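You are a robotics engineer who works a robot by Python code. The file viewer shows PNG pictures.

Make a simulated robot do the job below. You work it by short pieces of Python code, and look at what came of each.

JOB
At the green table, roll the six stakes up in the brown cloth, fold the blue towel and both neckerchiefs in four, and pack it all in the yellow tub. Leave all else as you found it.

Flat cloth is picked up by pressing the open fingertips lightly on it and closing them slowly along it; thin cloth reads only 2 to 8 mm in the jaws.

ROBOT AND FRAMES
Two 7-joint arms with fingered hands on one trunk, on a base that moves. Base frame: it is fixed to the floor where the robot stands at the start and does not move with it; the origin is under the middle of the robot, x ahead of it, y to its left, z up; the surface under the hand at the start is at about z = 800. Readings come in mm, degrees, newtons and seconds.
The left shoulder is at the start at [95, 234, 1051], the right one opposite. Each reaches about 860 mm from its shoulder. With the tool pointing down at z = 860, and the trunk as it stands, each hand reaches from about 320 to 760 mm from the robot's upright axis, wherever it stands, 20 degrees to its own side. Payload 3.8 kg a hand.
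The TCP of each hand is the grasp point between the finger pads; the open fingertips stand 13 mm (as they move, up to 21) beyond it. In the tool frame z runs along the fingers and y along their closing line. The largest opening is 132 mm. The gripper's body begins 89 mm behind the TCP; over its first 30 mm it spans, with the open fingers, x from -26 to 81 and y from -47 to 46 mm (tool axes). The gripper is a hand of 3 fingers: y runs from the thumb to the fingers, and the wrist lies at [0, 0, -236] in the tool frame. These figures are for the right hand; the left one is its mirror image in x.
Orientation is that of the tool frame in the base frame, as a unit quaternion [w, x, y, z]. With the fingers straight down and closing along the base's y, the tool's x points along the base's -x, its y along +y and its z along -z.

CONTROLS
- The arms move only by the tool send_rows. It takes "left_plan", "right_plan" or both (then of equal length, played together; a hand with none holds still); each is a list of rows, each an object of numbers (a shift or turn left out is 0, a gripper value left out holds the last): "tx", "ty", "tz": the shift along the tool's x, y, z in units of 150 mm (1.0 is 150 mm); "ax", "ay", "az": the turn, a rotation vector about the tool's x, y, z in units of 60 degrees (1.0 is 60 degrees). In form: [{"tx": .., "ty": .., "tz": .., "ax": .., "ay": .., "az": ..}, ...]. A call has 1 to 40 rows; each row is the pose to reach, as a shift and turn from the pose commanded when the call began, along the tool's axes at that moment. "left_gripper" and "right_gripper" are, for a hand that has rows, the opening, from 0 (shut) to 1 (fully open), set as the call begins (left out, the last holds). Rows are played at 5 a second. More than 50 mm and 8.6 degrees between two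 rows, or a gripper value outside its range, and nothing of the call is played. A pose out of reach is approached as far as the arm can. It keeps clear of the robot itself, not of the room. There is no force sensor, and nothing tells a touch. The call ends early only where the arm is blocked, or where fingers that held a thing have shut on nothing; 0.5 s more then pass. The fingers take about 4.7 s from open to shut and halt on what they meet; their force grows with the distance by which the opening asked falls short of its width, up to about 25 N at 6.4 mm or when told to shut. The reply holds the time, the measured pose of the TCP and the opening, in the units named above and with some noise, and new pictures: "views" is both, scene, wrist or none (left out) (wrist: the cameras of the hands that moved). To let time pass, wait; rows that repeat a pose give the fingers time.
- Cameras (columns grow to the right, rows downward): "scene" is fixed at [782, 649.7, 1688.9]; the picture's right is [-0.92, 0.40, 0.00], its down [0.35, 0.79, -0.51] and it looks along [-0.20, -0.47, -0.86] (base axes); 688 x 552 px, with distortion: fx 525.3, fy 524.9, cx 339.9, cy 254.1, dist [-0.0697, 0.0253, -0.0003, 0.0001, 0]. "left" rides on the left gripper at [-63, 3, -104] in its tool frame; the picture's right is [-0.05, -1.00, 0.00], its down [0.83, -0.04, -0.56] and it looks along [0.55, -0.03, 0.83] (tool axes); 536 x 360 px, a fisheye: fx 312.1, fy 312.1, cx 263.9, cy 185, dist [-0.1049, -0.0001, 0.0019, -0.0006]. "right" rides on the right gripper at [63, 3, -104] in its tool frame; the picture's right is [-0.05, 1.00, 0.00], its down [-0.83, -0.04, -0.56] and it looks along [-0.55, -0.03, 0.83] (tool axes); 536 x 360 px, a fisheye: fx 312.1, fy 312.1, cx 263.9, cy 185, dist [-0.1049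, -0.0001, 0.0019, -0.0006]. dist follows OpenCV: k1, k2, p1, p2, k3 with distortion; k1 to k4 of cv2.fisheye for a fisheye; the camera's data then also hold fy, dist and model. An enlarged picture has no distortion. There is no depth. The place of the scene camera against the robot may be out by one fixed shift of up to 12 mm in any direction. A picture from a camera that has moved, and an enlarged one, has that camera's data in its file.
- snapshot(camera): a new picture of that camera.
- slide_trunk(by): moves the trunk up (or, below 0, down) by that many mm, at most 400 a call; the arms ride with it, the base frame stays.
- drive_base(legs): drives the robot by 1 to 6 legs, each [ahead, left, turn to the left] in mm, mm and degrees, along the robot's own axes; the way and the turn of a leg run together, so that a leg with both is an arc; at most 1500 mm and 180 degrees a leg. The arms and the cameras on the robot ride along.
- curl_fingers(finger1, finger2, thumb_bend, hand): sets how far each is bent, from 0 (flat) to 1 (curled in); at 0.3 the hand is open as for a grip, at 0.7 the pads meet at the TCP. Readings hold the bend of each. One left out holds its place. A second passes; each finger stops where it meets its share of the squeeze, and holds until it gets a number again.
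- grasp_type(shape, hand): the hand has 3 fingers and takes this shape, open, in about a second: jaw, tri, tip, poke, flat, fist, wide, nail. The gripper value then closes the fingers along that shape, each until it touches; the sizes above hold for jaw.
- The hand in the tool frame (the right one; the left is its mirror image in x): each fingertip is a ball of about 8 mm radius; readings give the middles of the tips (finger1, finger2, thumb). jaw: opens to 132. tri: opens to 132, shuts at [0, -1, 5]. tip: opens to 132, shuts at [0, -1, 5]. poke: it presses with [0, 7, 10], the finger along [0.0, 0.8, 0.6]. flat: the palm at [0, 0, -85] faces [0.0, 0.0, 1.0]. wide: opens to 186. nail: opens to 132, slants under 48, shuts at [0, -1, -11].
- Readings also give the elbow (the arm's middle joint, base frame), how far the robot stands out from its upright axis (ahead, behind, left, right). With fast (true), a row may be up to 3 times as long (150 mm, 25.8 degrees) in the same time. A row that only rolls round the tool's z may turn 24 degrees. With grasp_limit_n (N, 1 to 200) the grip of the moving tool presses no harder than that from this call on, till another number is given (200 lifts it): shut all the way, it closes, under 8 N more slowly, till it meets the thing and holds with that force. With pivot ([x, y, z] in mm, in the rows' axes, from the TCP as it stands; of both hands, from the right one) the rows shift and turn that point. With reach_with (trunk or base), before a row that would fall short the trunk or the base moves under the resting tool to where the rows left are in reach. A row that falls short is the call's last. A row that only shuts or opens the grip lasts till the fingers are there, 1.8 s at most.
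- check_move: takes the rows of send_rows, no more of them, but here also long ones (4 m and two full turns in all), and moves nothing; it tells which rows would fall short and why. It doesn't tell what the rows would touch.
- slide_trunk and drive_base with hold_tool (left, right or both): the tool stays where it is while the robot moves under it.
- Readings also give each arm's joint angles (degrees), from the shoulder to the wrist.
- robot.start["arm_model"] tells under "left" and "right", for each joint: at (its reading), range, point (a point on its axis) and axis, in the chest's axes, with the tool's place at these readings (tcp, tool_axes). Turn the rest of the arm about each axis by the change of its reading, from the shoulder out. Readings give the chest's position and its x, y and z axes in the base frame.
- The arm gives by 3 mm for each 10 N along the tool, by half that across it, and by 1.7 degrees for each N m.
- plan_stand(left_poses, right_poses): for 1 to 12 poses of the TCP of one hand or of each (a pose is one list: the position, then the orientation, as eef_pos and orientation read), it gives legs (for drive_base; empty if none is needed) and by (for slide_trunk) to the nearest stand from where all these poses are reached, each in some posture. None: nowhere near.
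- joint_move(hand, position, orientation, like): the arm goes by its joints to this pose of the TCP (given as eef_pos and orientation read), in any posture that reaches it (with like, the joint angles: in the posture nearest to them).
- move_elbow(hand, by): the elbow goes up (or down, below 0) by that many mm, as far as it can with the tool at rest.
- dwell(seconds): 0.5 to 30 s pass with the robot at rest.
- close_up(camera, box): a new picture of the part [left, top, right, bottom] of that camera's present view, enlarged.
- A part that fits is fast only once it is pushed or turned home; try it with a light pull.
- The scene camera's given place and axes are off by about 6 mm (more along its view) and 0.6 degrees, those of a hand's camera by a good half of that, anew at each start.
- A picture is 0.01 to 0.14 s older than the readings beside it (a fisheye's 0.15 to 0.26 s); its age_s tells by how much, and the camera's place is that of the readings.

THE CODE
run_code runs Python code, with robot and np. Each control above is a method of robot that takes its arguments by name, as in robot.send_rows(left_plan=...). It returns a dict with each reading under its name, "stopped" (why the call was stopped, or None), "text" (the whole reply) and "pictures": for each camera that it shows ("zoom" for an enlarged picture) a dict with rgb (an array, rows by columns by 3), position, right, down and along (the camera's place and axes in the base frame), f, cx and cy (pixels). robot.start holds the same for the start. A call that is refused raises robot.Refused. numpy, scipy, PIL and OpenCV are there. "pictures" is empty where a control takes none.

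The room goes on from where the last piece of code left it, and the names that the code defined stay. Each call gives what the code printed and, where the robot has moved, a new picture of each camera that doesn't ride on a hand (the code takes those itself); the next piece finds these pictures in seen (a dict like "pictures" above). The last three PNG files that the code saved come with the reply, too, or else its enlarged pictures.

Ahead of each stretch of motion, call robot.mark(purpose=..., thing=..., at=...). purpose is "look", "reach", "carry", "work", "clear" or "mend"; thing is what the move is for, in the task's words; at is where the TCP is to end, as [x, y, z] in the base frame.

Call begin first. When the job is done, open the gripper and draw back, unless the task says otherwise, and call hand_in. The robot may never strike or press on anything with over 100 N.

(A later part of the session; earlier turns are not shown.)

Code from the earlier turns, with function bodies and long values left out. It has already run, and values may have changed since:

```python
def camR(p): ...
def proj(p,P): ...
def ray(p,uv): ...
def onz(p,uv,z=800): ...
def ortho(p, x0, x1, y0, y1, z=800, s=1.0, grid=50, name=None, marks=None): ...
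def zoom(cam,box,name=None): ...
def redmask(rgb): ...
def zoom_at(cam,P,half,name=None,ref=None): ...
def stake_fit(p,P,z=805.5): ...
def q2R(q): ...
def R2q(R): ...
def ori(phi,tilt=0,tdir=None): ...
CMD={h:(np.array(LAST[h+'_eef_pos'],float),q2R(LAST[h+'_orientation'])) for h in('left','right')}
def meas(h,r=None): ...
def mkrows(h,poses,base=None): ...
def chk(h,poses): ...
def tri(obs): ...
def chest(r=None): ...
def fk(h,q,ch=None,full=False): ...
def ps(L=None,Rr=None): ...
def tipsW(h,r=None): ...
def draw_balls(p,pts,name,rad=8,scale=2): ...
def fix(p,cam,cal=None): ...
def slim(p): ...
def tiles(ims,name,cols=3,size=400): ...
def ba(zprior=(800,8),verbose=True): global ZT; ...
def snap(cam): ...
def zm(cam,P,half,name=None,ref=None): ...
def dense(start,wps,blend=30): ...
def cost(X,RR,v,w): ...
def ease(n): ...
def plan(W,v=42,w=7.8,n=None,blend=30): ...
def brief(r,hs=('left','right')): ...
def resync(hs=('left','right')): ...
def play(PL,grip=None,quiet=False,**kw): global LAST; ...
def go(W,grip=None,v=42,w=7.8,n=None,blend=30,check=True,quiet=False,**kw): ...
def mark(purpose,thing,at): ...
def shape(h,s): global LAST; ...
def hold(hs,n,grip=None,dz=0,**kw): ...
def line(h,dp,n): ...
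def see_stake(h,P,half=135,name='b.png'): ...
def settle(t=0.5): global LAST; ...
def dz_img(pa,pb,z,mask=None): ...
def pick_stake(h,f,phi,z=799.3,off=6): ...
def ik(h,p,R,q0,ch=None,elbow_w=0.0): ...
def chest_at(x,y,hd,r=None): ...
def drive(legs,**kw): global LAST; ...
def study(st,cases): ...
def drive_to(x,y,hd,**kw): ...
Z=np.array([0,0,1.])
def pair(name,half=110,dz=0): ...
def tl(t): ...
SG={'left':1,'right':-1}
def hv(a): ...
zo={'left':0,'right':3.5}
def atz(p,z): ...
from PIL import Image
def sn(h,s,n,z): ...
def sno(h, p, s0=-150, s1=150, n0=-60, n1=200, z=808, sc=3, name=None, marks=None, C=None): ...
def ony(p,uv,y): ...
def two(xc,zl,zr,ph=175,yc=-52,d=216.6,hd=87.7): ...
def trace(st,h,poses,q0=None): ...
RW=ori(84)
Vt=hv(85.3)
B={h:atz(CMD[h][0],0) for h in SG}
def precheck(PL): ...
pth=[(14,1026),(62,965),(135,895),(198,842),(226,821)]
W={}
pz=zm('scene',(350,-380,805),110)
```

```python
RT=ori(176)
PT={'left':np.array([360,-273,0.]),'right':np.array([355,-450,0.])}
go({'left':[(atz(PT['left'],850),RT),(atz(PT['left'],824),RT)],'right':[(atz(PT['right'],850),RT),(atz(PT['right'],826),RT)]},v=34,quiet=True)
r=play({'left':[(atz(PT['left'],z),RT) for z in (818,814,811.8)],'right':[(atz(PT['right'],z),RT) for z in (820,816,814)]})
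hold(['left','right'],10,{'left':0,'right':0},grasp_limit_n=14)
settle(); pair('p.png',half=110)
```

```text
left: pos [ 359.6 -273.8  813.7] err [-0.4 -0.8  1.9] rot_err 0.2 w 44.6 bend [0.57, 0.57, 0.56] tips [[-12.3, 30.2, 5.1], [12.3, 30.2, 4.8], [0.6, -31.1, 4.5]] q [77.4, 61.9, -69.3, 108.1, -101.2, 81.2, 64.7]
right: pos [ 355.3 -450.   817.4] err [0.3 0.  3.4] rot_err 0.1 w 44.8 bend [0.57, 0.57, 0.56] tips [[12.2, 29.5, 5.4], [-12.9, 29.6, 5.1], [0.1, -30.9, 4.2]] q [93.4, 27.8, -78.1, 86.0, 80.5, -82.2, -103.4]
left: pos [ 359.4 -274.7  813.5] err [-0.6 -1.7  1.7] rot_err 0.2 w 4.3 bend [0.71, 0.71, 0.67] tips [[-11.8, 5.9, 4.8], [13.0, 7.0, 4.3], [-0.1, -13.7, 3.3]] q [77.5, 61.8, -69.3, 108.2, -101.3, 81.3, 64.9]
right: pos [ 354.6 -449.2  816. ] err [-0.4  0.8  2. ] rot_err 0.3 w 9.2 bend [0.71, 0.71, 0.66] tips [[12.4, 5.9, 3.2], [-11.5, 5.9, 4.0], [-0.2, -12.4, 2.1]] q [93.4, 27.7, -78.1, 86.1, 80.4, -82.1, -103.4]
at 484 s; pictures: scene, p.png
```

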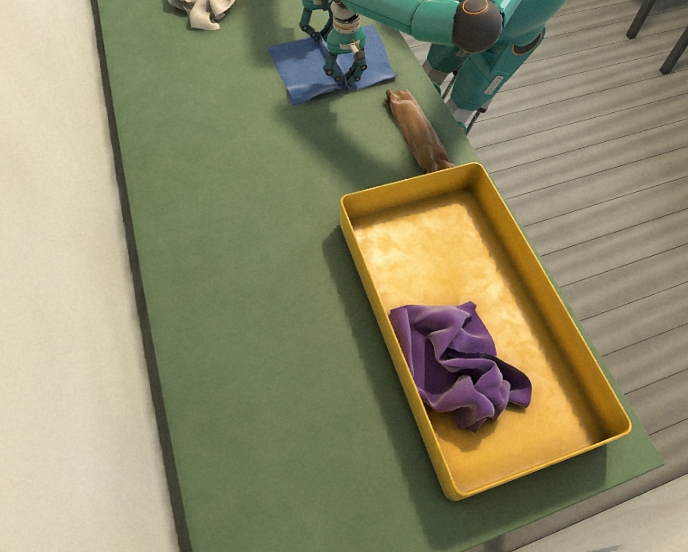

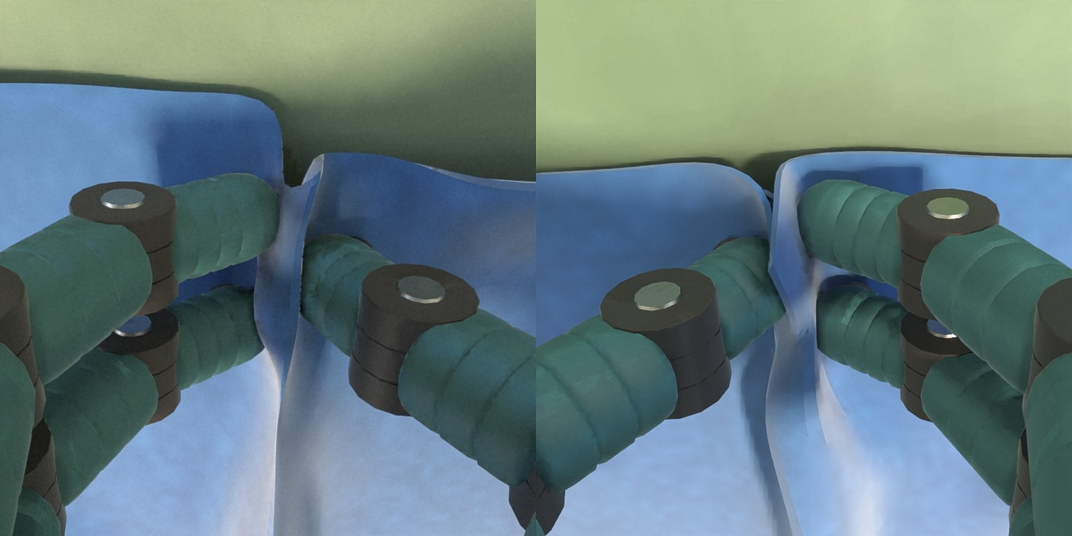

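```python
mark('work','fold the blue towel',(362,-452,822))
Ut=hv(-3.5)
B={h:PT[h]+Vt*SG[h]*1.5 for h in SG}
go({h:[(atz(B[h],850+zo[h]),RT),(atz(B[h]-Ut*25,930+zo[h]),RT),(atz(B[h]-Ut*90,990+zo[h]),RT),(atz(B[h]-Ut*145,995+zo[h]),RT)] for h in SG},v=30)
settle(); pair('p.png',half=200,dz=-100)
pz=zm('scene',(230,-360,900),110,name='c.png')
```

```text
left: pos [ 215.5 -264.1  994.7] err [ 0.1 -1.4 -0.3] rot_err 0.3 w 4.3 bend [0.71, 0.71, 0.67] tips [[-11.8, 5.9, 4.8], [13.0, 7.0, 4.3], [-0.5, -12.0, 3.1]] q [91.9, 78.6, -54.1, 141.0, -74.0, 93.2, 86.6]
right: pos [ 210.7 -442.8  999.2] err [ 0.6 -0.2  0.7] rot_err 0.3 w 8.5 bend [0.71, 0.71, 0.66] tips [[12.4, 4.9, 3.4], [-11.5, 5.9, 4.0], [-0.2, -12.4, 2.1]] q [108.5, 35.8, -65.2, 118.3, 100.0, -95.1, -74.8]
at 488 s; pictures: scene, p.png, c.png
```

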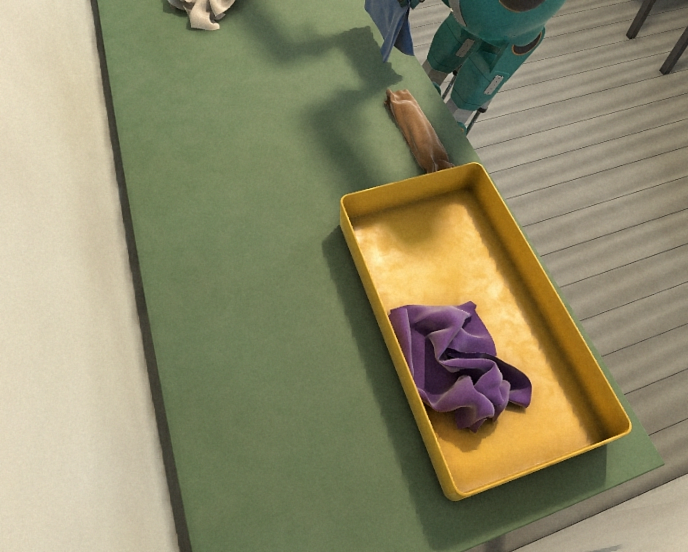

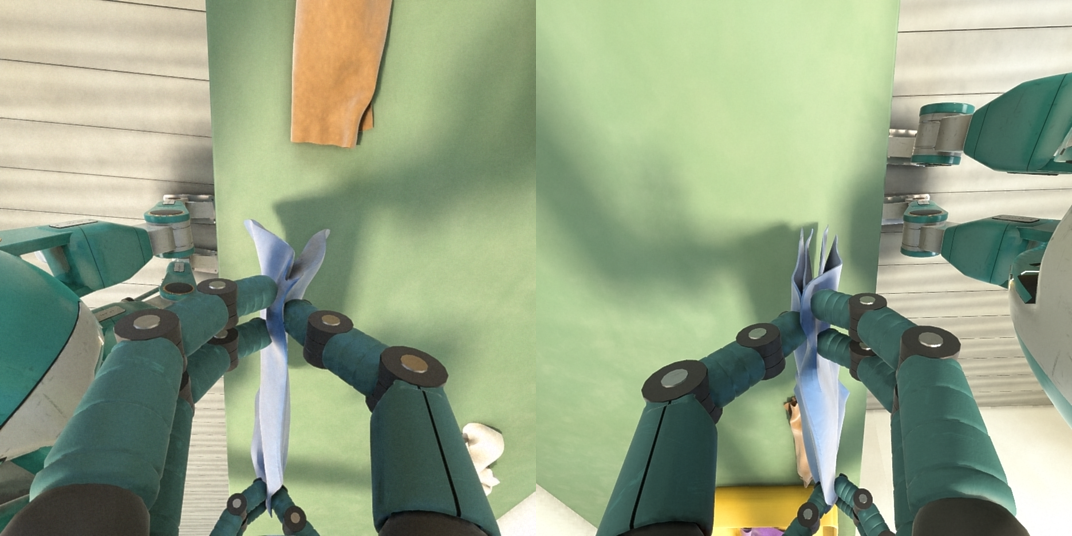

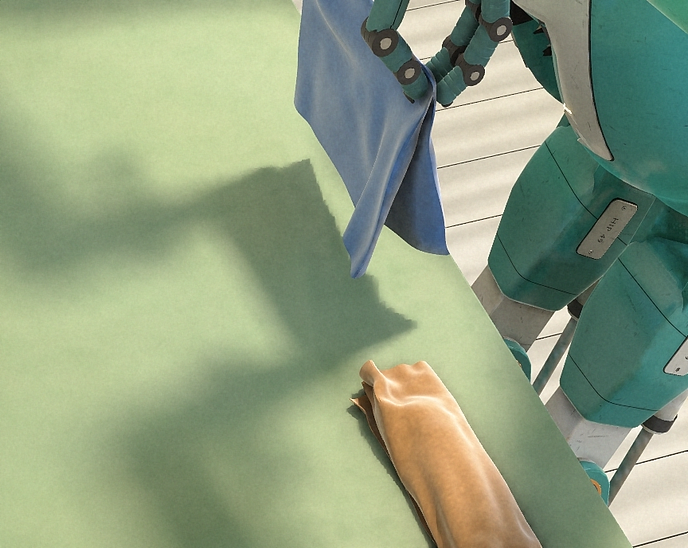

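```python
B={h:atz(CMD[h][0],0) for h in SG}
pth=[(8,976),(55,950),(115,893),(160,843),(180,822)]
go({h:[(atz(B[h]+Ut*d,z+zo[h]*0.7),RT) for d,z in pth] for h in SG},v=28,blend=18)
mark('clear','blue towel',(420,-460,940))
W={}
for h in SG:
    p,R=CMD[h]
    W[h]=[(p+Ut*2+Z*0.5,R),(p+Ut*6+Z*3,R),(p+Ut*11+Z*9,R),(p+Ut*15+Z*22,R),(p+Ut*18+Z*45,R),(p+Ut*20+Z*75,R),(p+Ut*22+Z*105,R),(p+Ut*23+Z*130,R),(p+Ut*24+Z*142,R)]
play(W,grip={'left':30,'right':30},quiet=True)
settle()
pz=zm('scene',(320,-360,805),90); _=ortho(pz,130,480,-560,-150,z=806,s=2.2,grid=50,name='c.png')
pr=snap('right'); pl_=snap('left')
Image.fromarray(pl_['rgb']).resize((1072,720),Image.LANCZOS).save('l.png')
pz=zm('scene',(600,-700,820),70,name='w.png')
```

```text
left: pos [ 394.9 -275.1  823. ] err [-0.2 -1.5  1. ] rot_err 0.2 w 4.3 bend [0.71, 0.71, 0.67] tips [[-11.8, 5.9, 4.8], [13.0, 7.0, 4.3], [-0.5, -12.0, 3.1]] q [79.4, 59.5, -68.3, 100.5, -99.6, 82.3, 59.4]
right: pos [ 389.5 -452.8  827.4] err [-0.3  0.8  2.9] rot_err 0.2 w 8.5 bend [0.71, 0.71, 0.66] tips [[12.4, 6.3, 2.5], [-11.5, 5.9, 4.0], [-0.2, -12.4, 2.1]] q [95.1, 26.1, -77.1, 77.5, 82.5, -82.6, -110.2]
at 493 s; pictures: scene, c.png, l.png, w.png
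```

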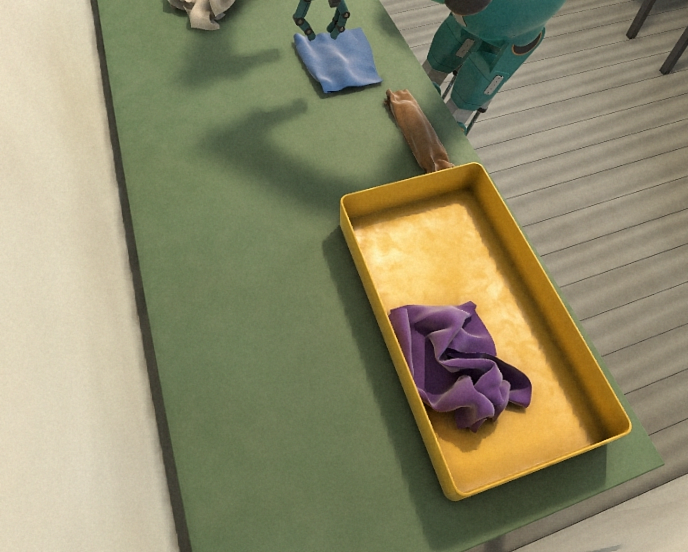

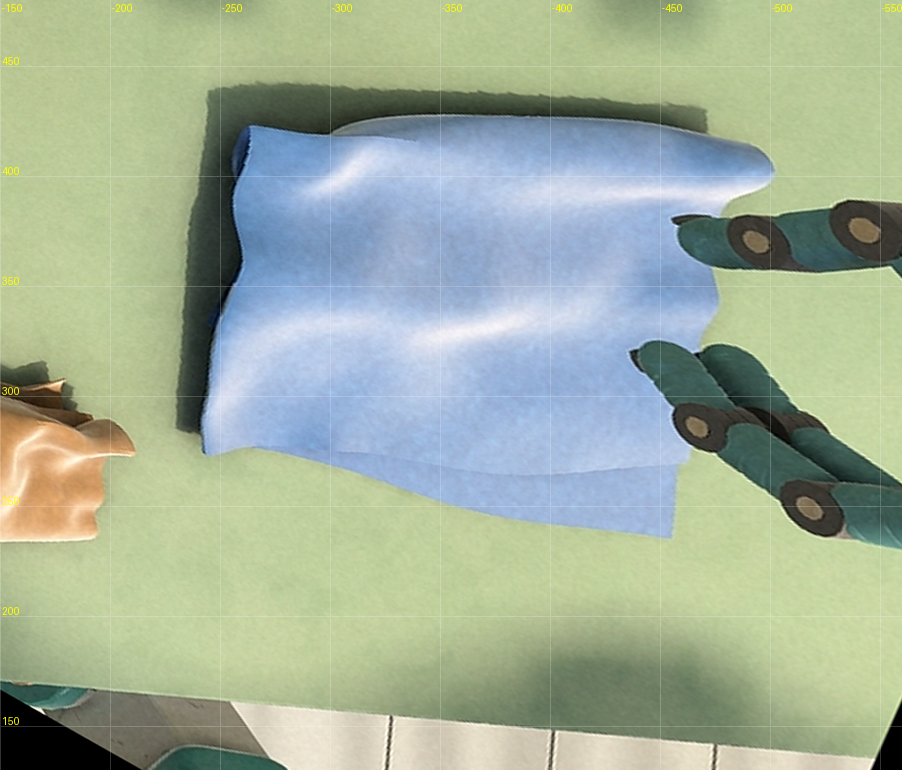

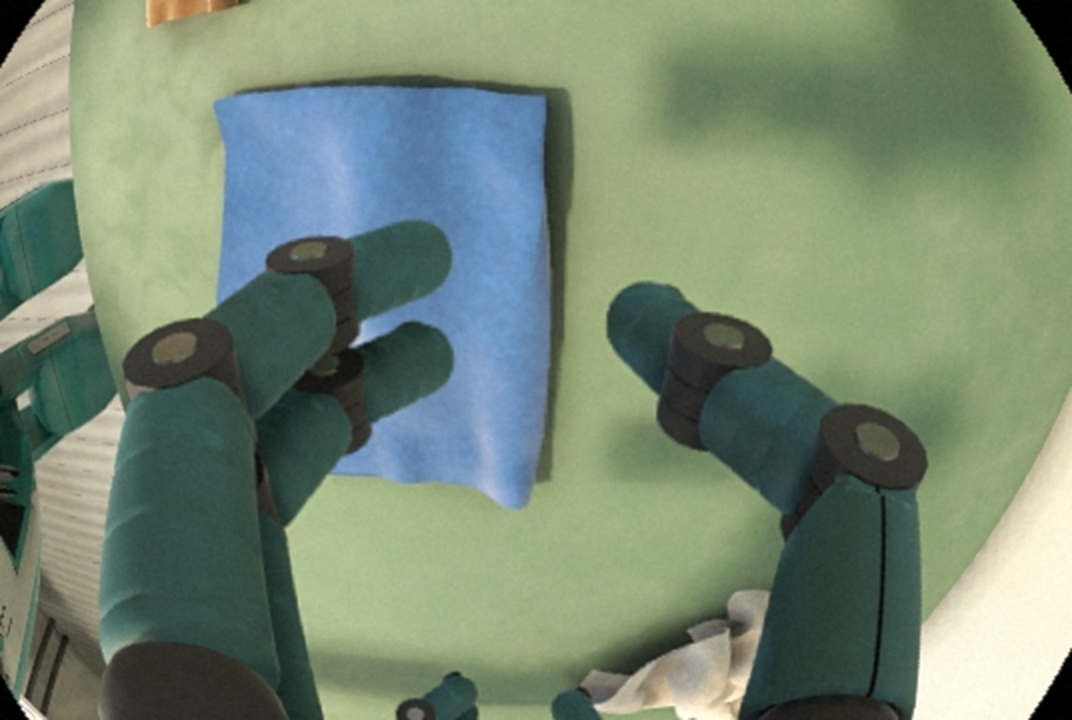

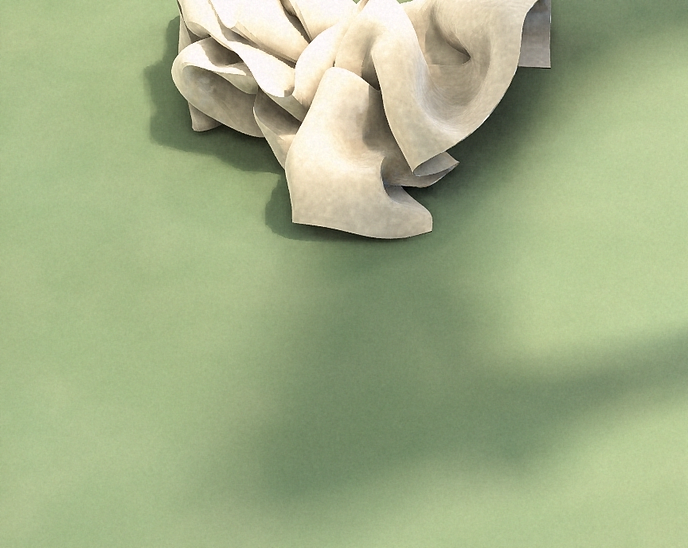

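```python
mark('reach','white neckerchief',(550,-790,965))
drive_to(25,-765,-5.3)
settle()
pl_=snap('left'); pr=snap('right')
Image.fromarray(pl_['rgb']).resize((1072,720),Image.LANCZOS).save('l.png')
Image.fromarray(pr['rgb']).resize((1072,720),Image.LANCZOS).save('r.png')
_=ortho(pl_,100,950,-1400,-550,z=803,s=1.1,grid=50,name='o.png')
```

```text
base [25.7, -763.8, -5.4] None 496.8
left: pos [ 551.5 -607.6  963.1] err [0. 0. 0.] rot_err 0.0 w 29.9 bend [0.61, 0.61, 0.61] tips [[-11.7, 22.5, 6.2], [11.5, 22.9, 4.6], [-0.6, -24.8, 4.5]] q [93.0, 62.4, -62.9, 96.9, -87.5, 95.3, 56.7]
right: pos [ 547.3 -787.1  965.9] err [0. 0. 0.] rot_err 0.0 w 30.6 bend [0.61, 0.61, 0.6] tips [[12.2, 22.5, 4.7], [-11.6, 22.6, 4.2], [0.3, -23.6, 4.3]] q [106.9, 28.5, -70.2, 73.1, 91.8, -94.1, -114.2]
at 497 s; pictures: scene, l.png, r.png, o.png
```

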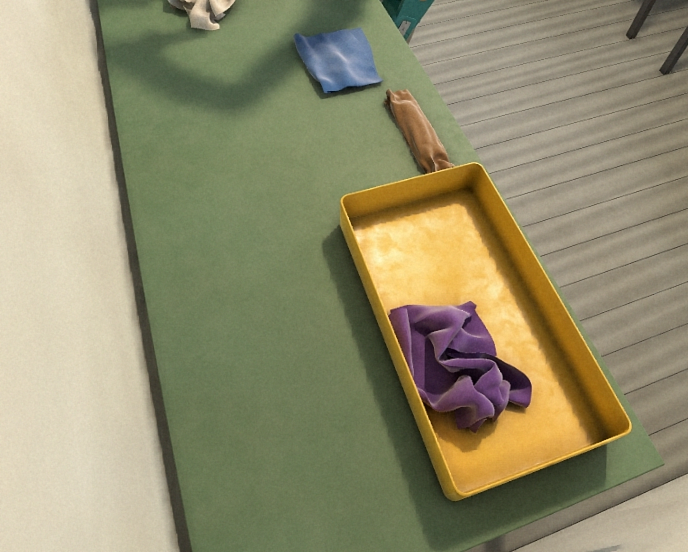

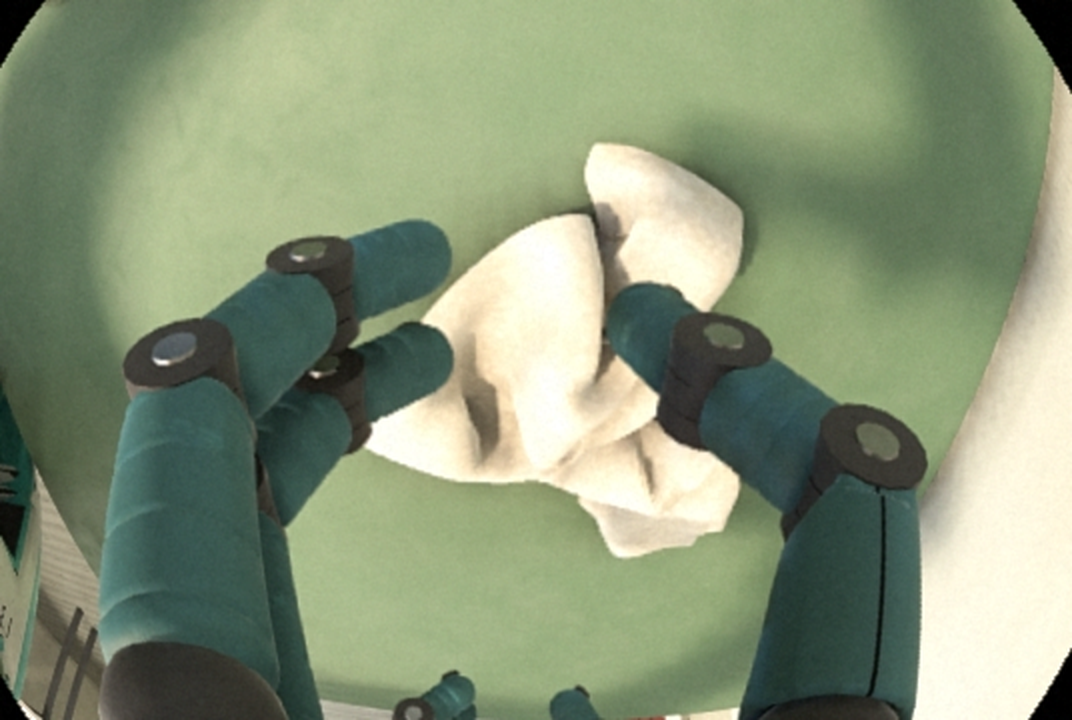

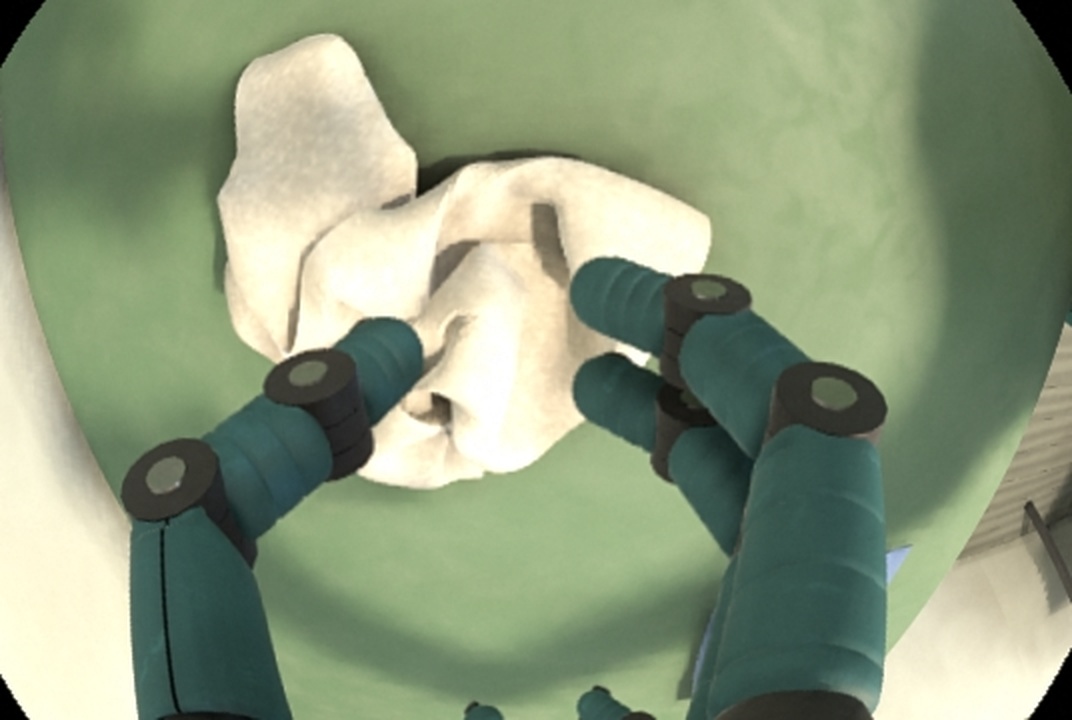

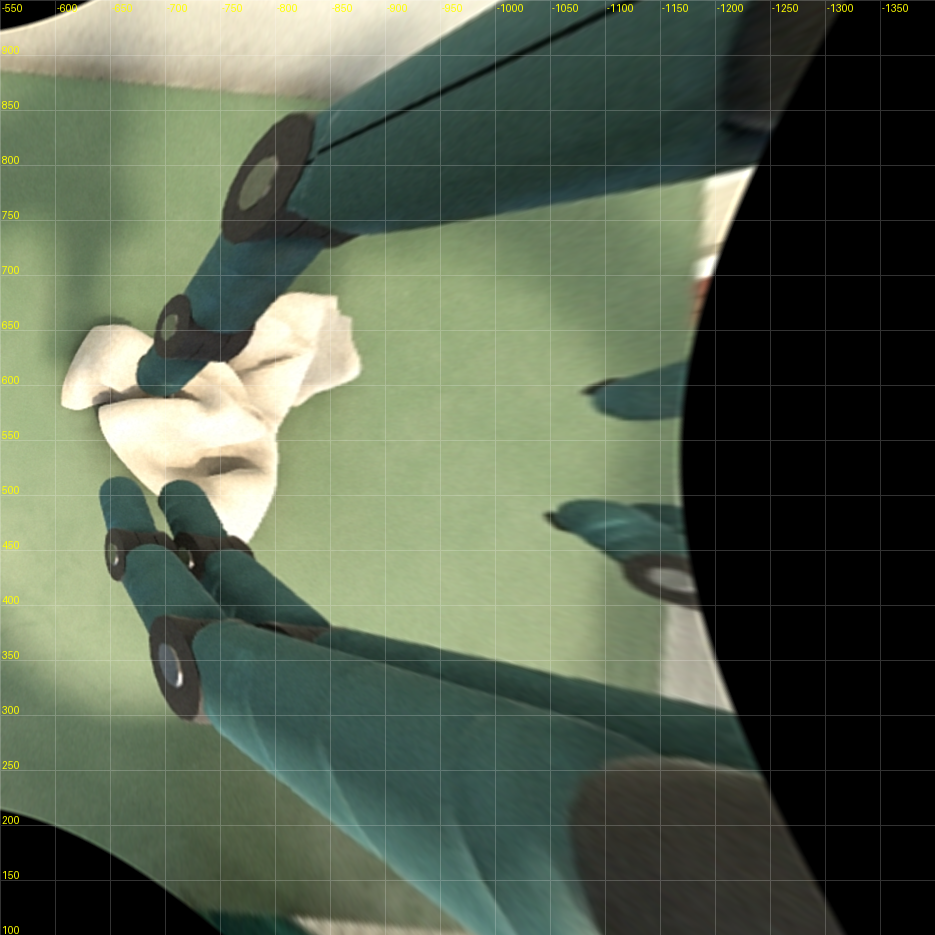

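```python
def enh(rgb,lo=120,g=2.2,sc=2):
    a=np.clip((rgb.astype(float)-lo)/(255-lo),0,1)**g*255
    b=0.35*rgb+0.65*a
    return Image.fromarray(b.astype(np.uint8)).resize((int(rgb.shape[1]*sc),int(rgb.shape[0]*sc)),Image.LANCZOS)
wl=zm('left',(570,-710,820),120); enh(wl['rgb']).save('l.png')
wr=zm('right',(580,-760,820),135); enh(wr['rgb']).save('r.png')
ws=zm('scene',(600,-680,820),45); enh(ws['rgb'],lo=40,g=1.3).save('c.png')
```

```text
at 497 s; pictures: l.png, r.png, c.png
```

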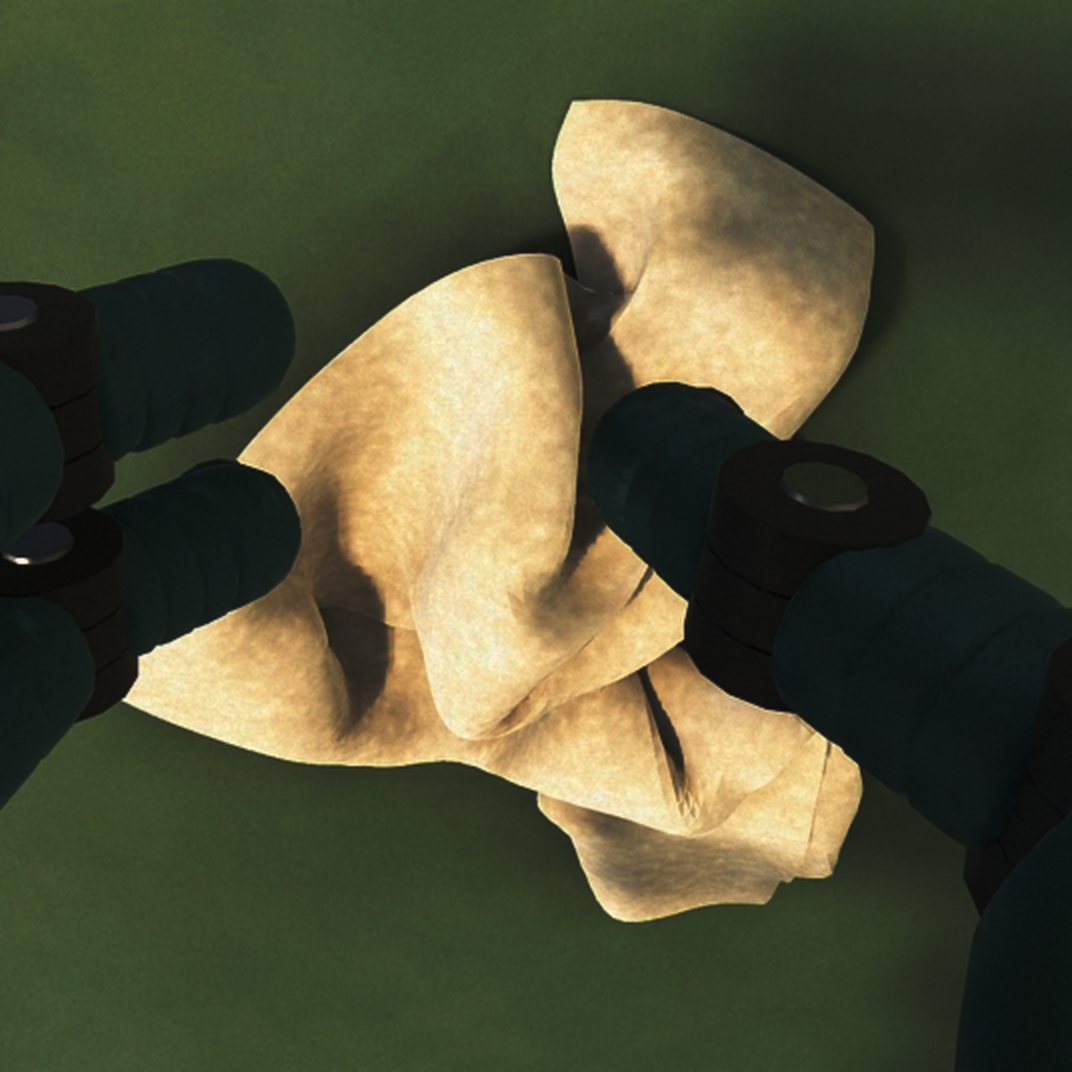

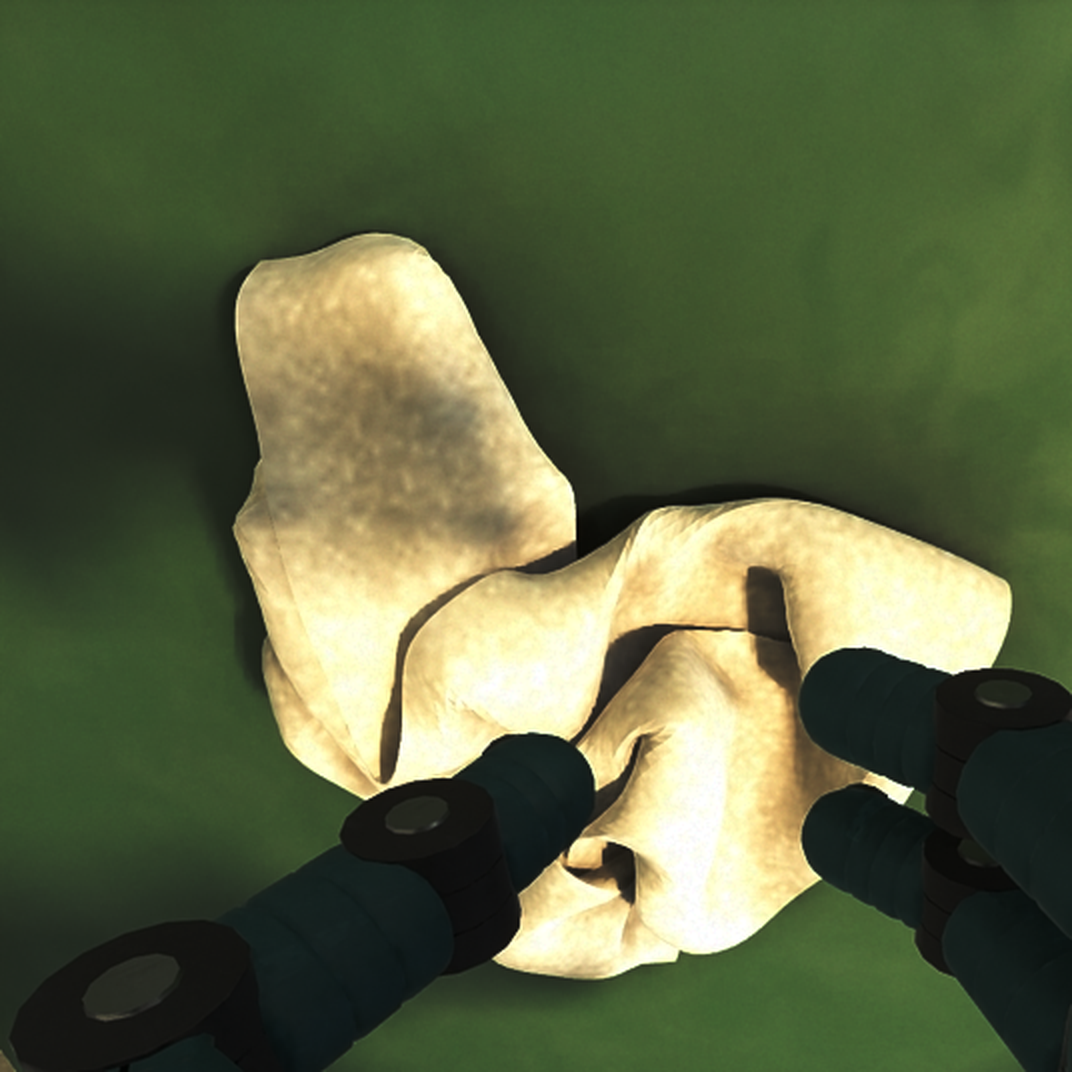

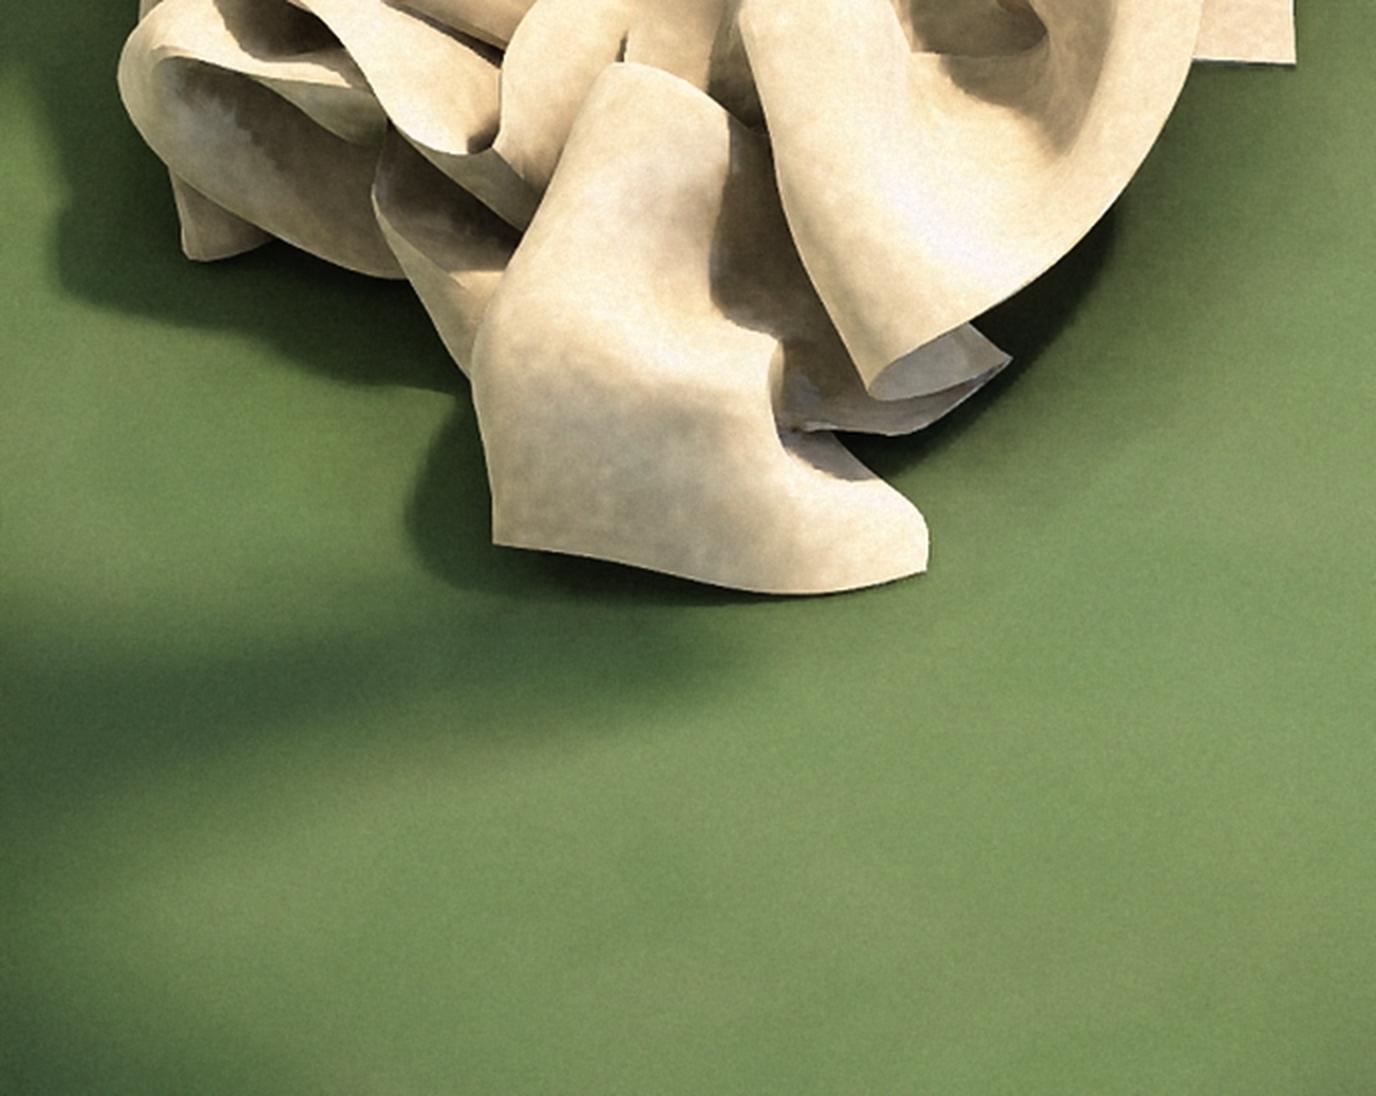

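```python
a=zm('scene',(625,-630,812),22); enh(a['rgb'],lo=30,g=1.2,sc=1.6).save('c.png')
b=zm('left',(615,-635,815),50); enh(b['rgb'],lo=80,g=1.6,sc=1.7).save('l.png')
X,res=tri([(ws,(493/2,543/2)),(wl,(875/2,230/2))]); print(X,res)
X,res=tri([(ws,(927/2,570/2)),(wl,(573/2,100/2))]); print(X,res)
X,res=tri([(ws,(870/2,392/2)),(wl,(560/2,258/2))]); print(X,res)
X,res=tri([(wr,(1010/2,590/2)),(wl,(120/2,700/2))]); print(X,res)
print(onz(ws,np.array([[1296/2,63/2]]),802))
c=zm('right',(480,-740,812),50); enh(c['rgb'],lo=80,g=1.6,sc=1.7).save('r.png')
```

```text
[ 650.8 -633.5  813. ] [1.222861203517428, 1.2228612035173594]
[ 581.9 -605.9  806.3] [0.06868088788932909, 0.06868088788960078]
[ 579.5 -635.2  822. ] [0.6401239974858465, 0.6401239974857044]
[ 464.6 -757.9  822.7] [0.9293635258477215, 0.92936352584764]
[[ 472.7 -728.1  802. ]]
at 497 s; pictures: c.png, l.png, r.png
```

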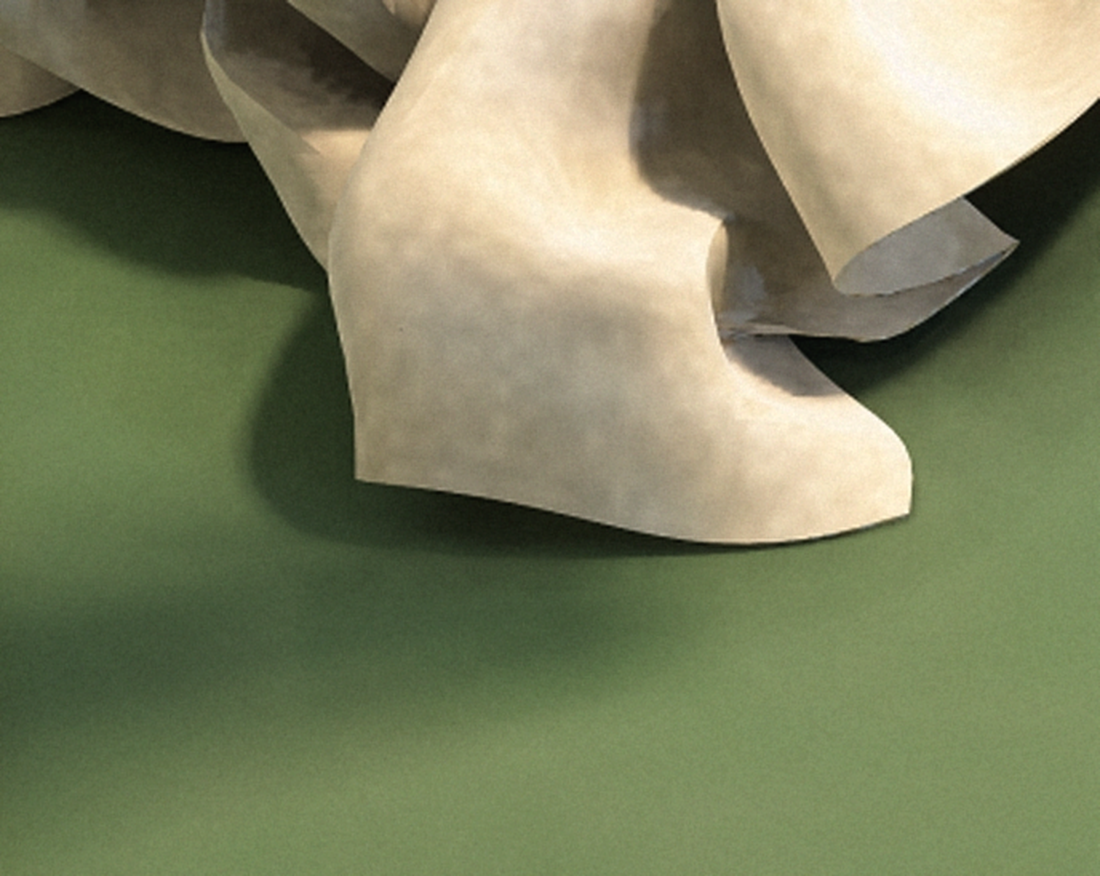

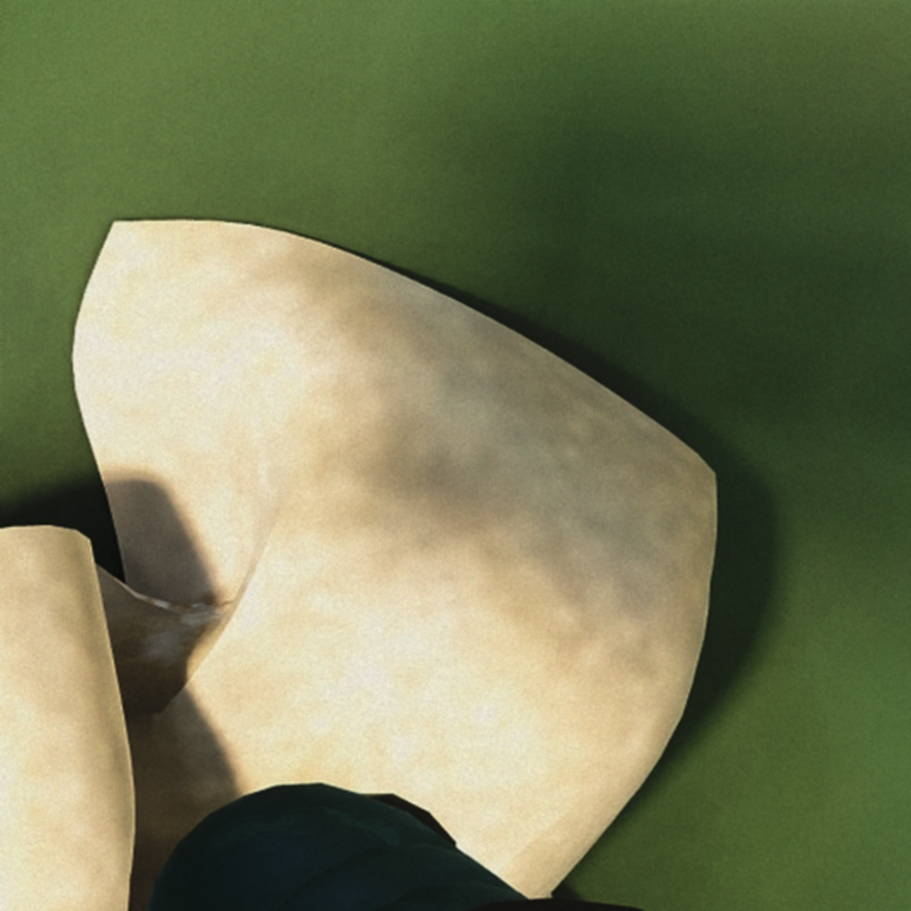

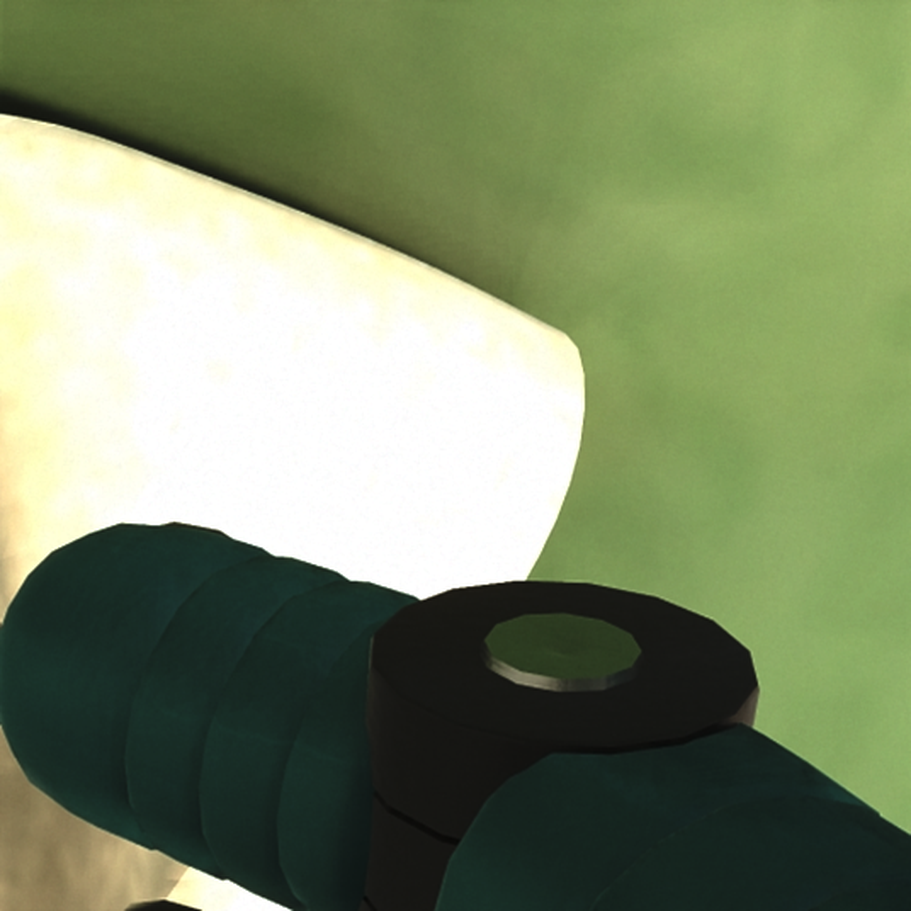

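```python
RK=ori(132); PK=np.array([607,-632,0.])
mark('reach','corner of the white neckerchief',atz(PK,811))
go({'left':[(atz(PK+[-8,4,0],900),ori(140)),(atz(PK,862),RK)]},grip={'left':20},v=30)
settle()
pz=zm('left',(600,-630,812),130)
ortho(pz,540,680,-700,-570,z=808,s=6,grid=10,name='l.png',marks=list(tipsW('left')))
enh(pz['rgb'],lo=80,g=1.6,sc=1.7).save('b.png')
```

```text
left: pos [ 607.5 -632.4  862.1] err [ 0.5 -0.4  0.1] rot_err 0.3 w 20.3 bend [0.64, 0.64, 0.63] tips [[-11.5, 18.0, 7.0], [11.8, 18.0, 5.8], [0.4, -20.6, 3.3]] q [88.4, 49.9, -68.1, 78.2, -95.5, 86.8, 4.0]
at 500 s; pictures: scene, l.png, b.png
```

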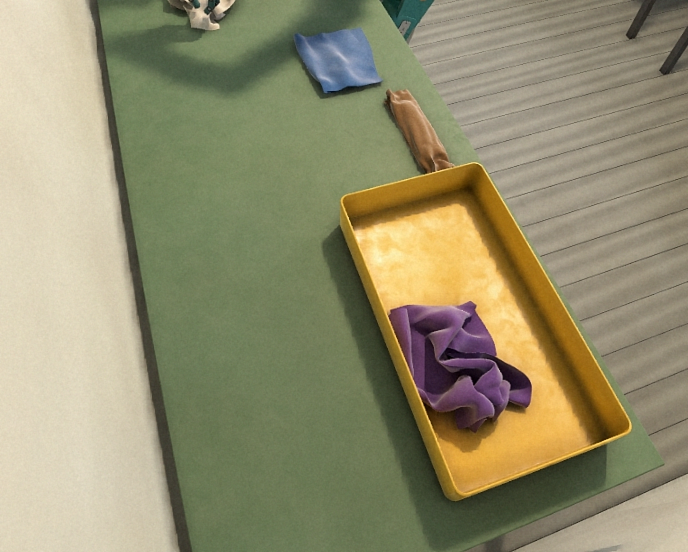

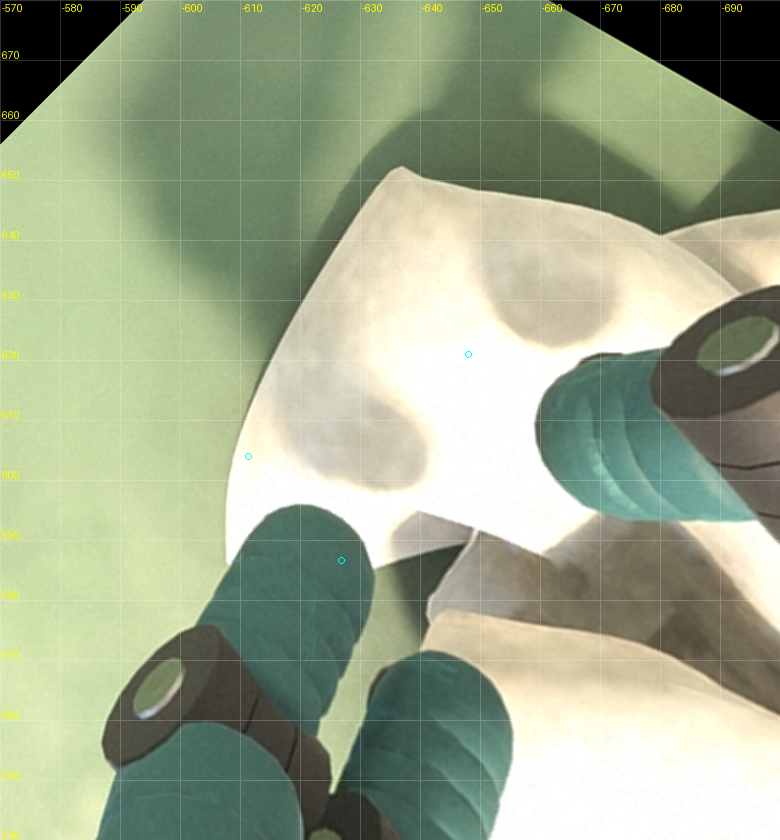

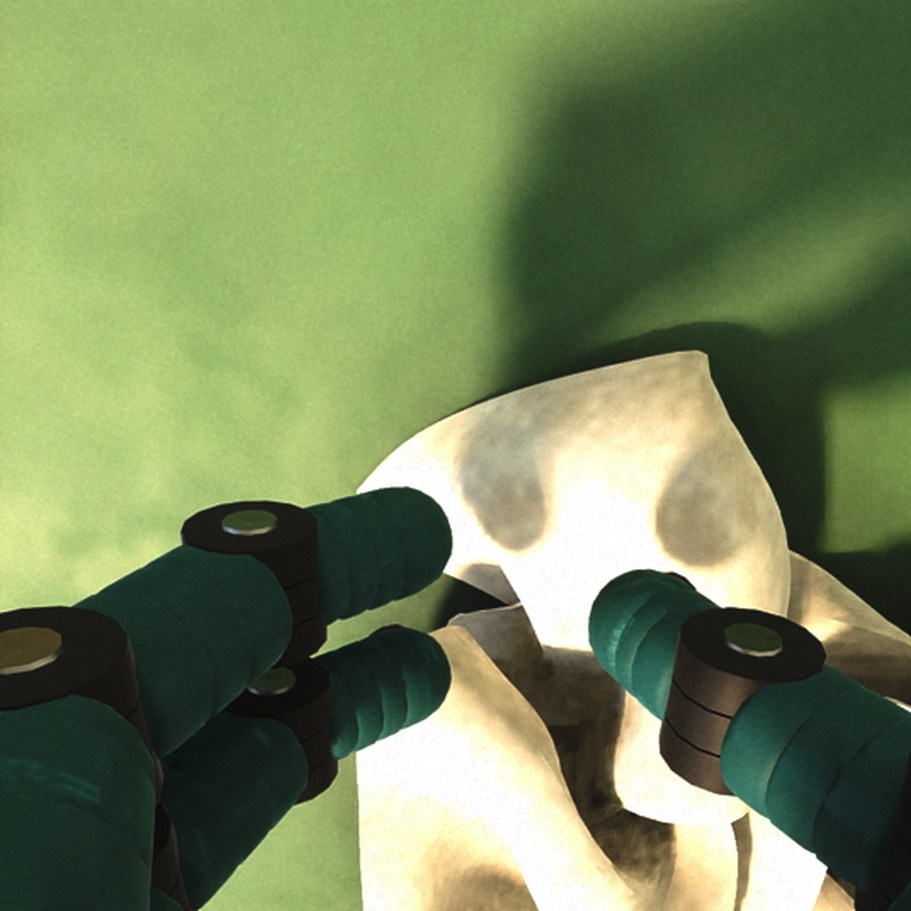

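```python
PK=np.array([608,-633.5,0.])
go({'left':[(atz(PK,828),RK),(atz(PK,810.5),RK)]},v=14,blend=4)
play({'left':line('left',-hv(132)*9,5)+[(CMD['left'][0]-hv(132)*9,RK)]},grip={'left':0},grasp_limit_n=14)
settle()
pz=zm('left',tipsW('left').mean(0),110); enh(pz['rgb'],lo=80,g=1.6,sc=1.7).save('b.png')
```

```text
left: pos [ 607.9 -634.4  813.1] err [-0.1 -0.9  2.6] rot_err 0.1 w 20.5 bend [0.64, 0.64, 0.63] tips [[-11.6, 18.0, 5.1], [11.8, 18.0, 5.8], [-0.2, -18.5, 4.0]] q [84.7, 47.2, -69.8, 75.4, -98.4, 82.1, 3.1]
left: pos [ 614.3 -641.   814. ] err [ 0.3 -0.8  3.5] rot_err 0.1 w 0.0 bend [0.71, 0.7, 0.7] tips [[-11.7, 5.3, 5.4], [12.2, 7.7, 6.3], [0.0, -9.0, 4.9]] q [85.5, 45.6, -69.9, 72.9, -98.4, 82.3, 2.4]
at 503 s; pictures: scene, b.png
```

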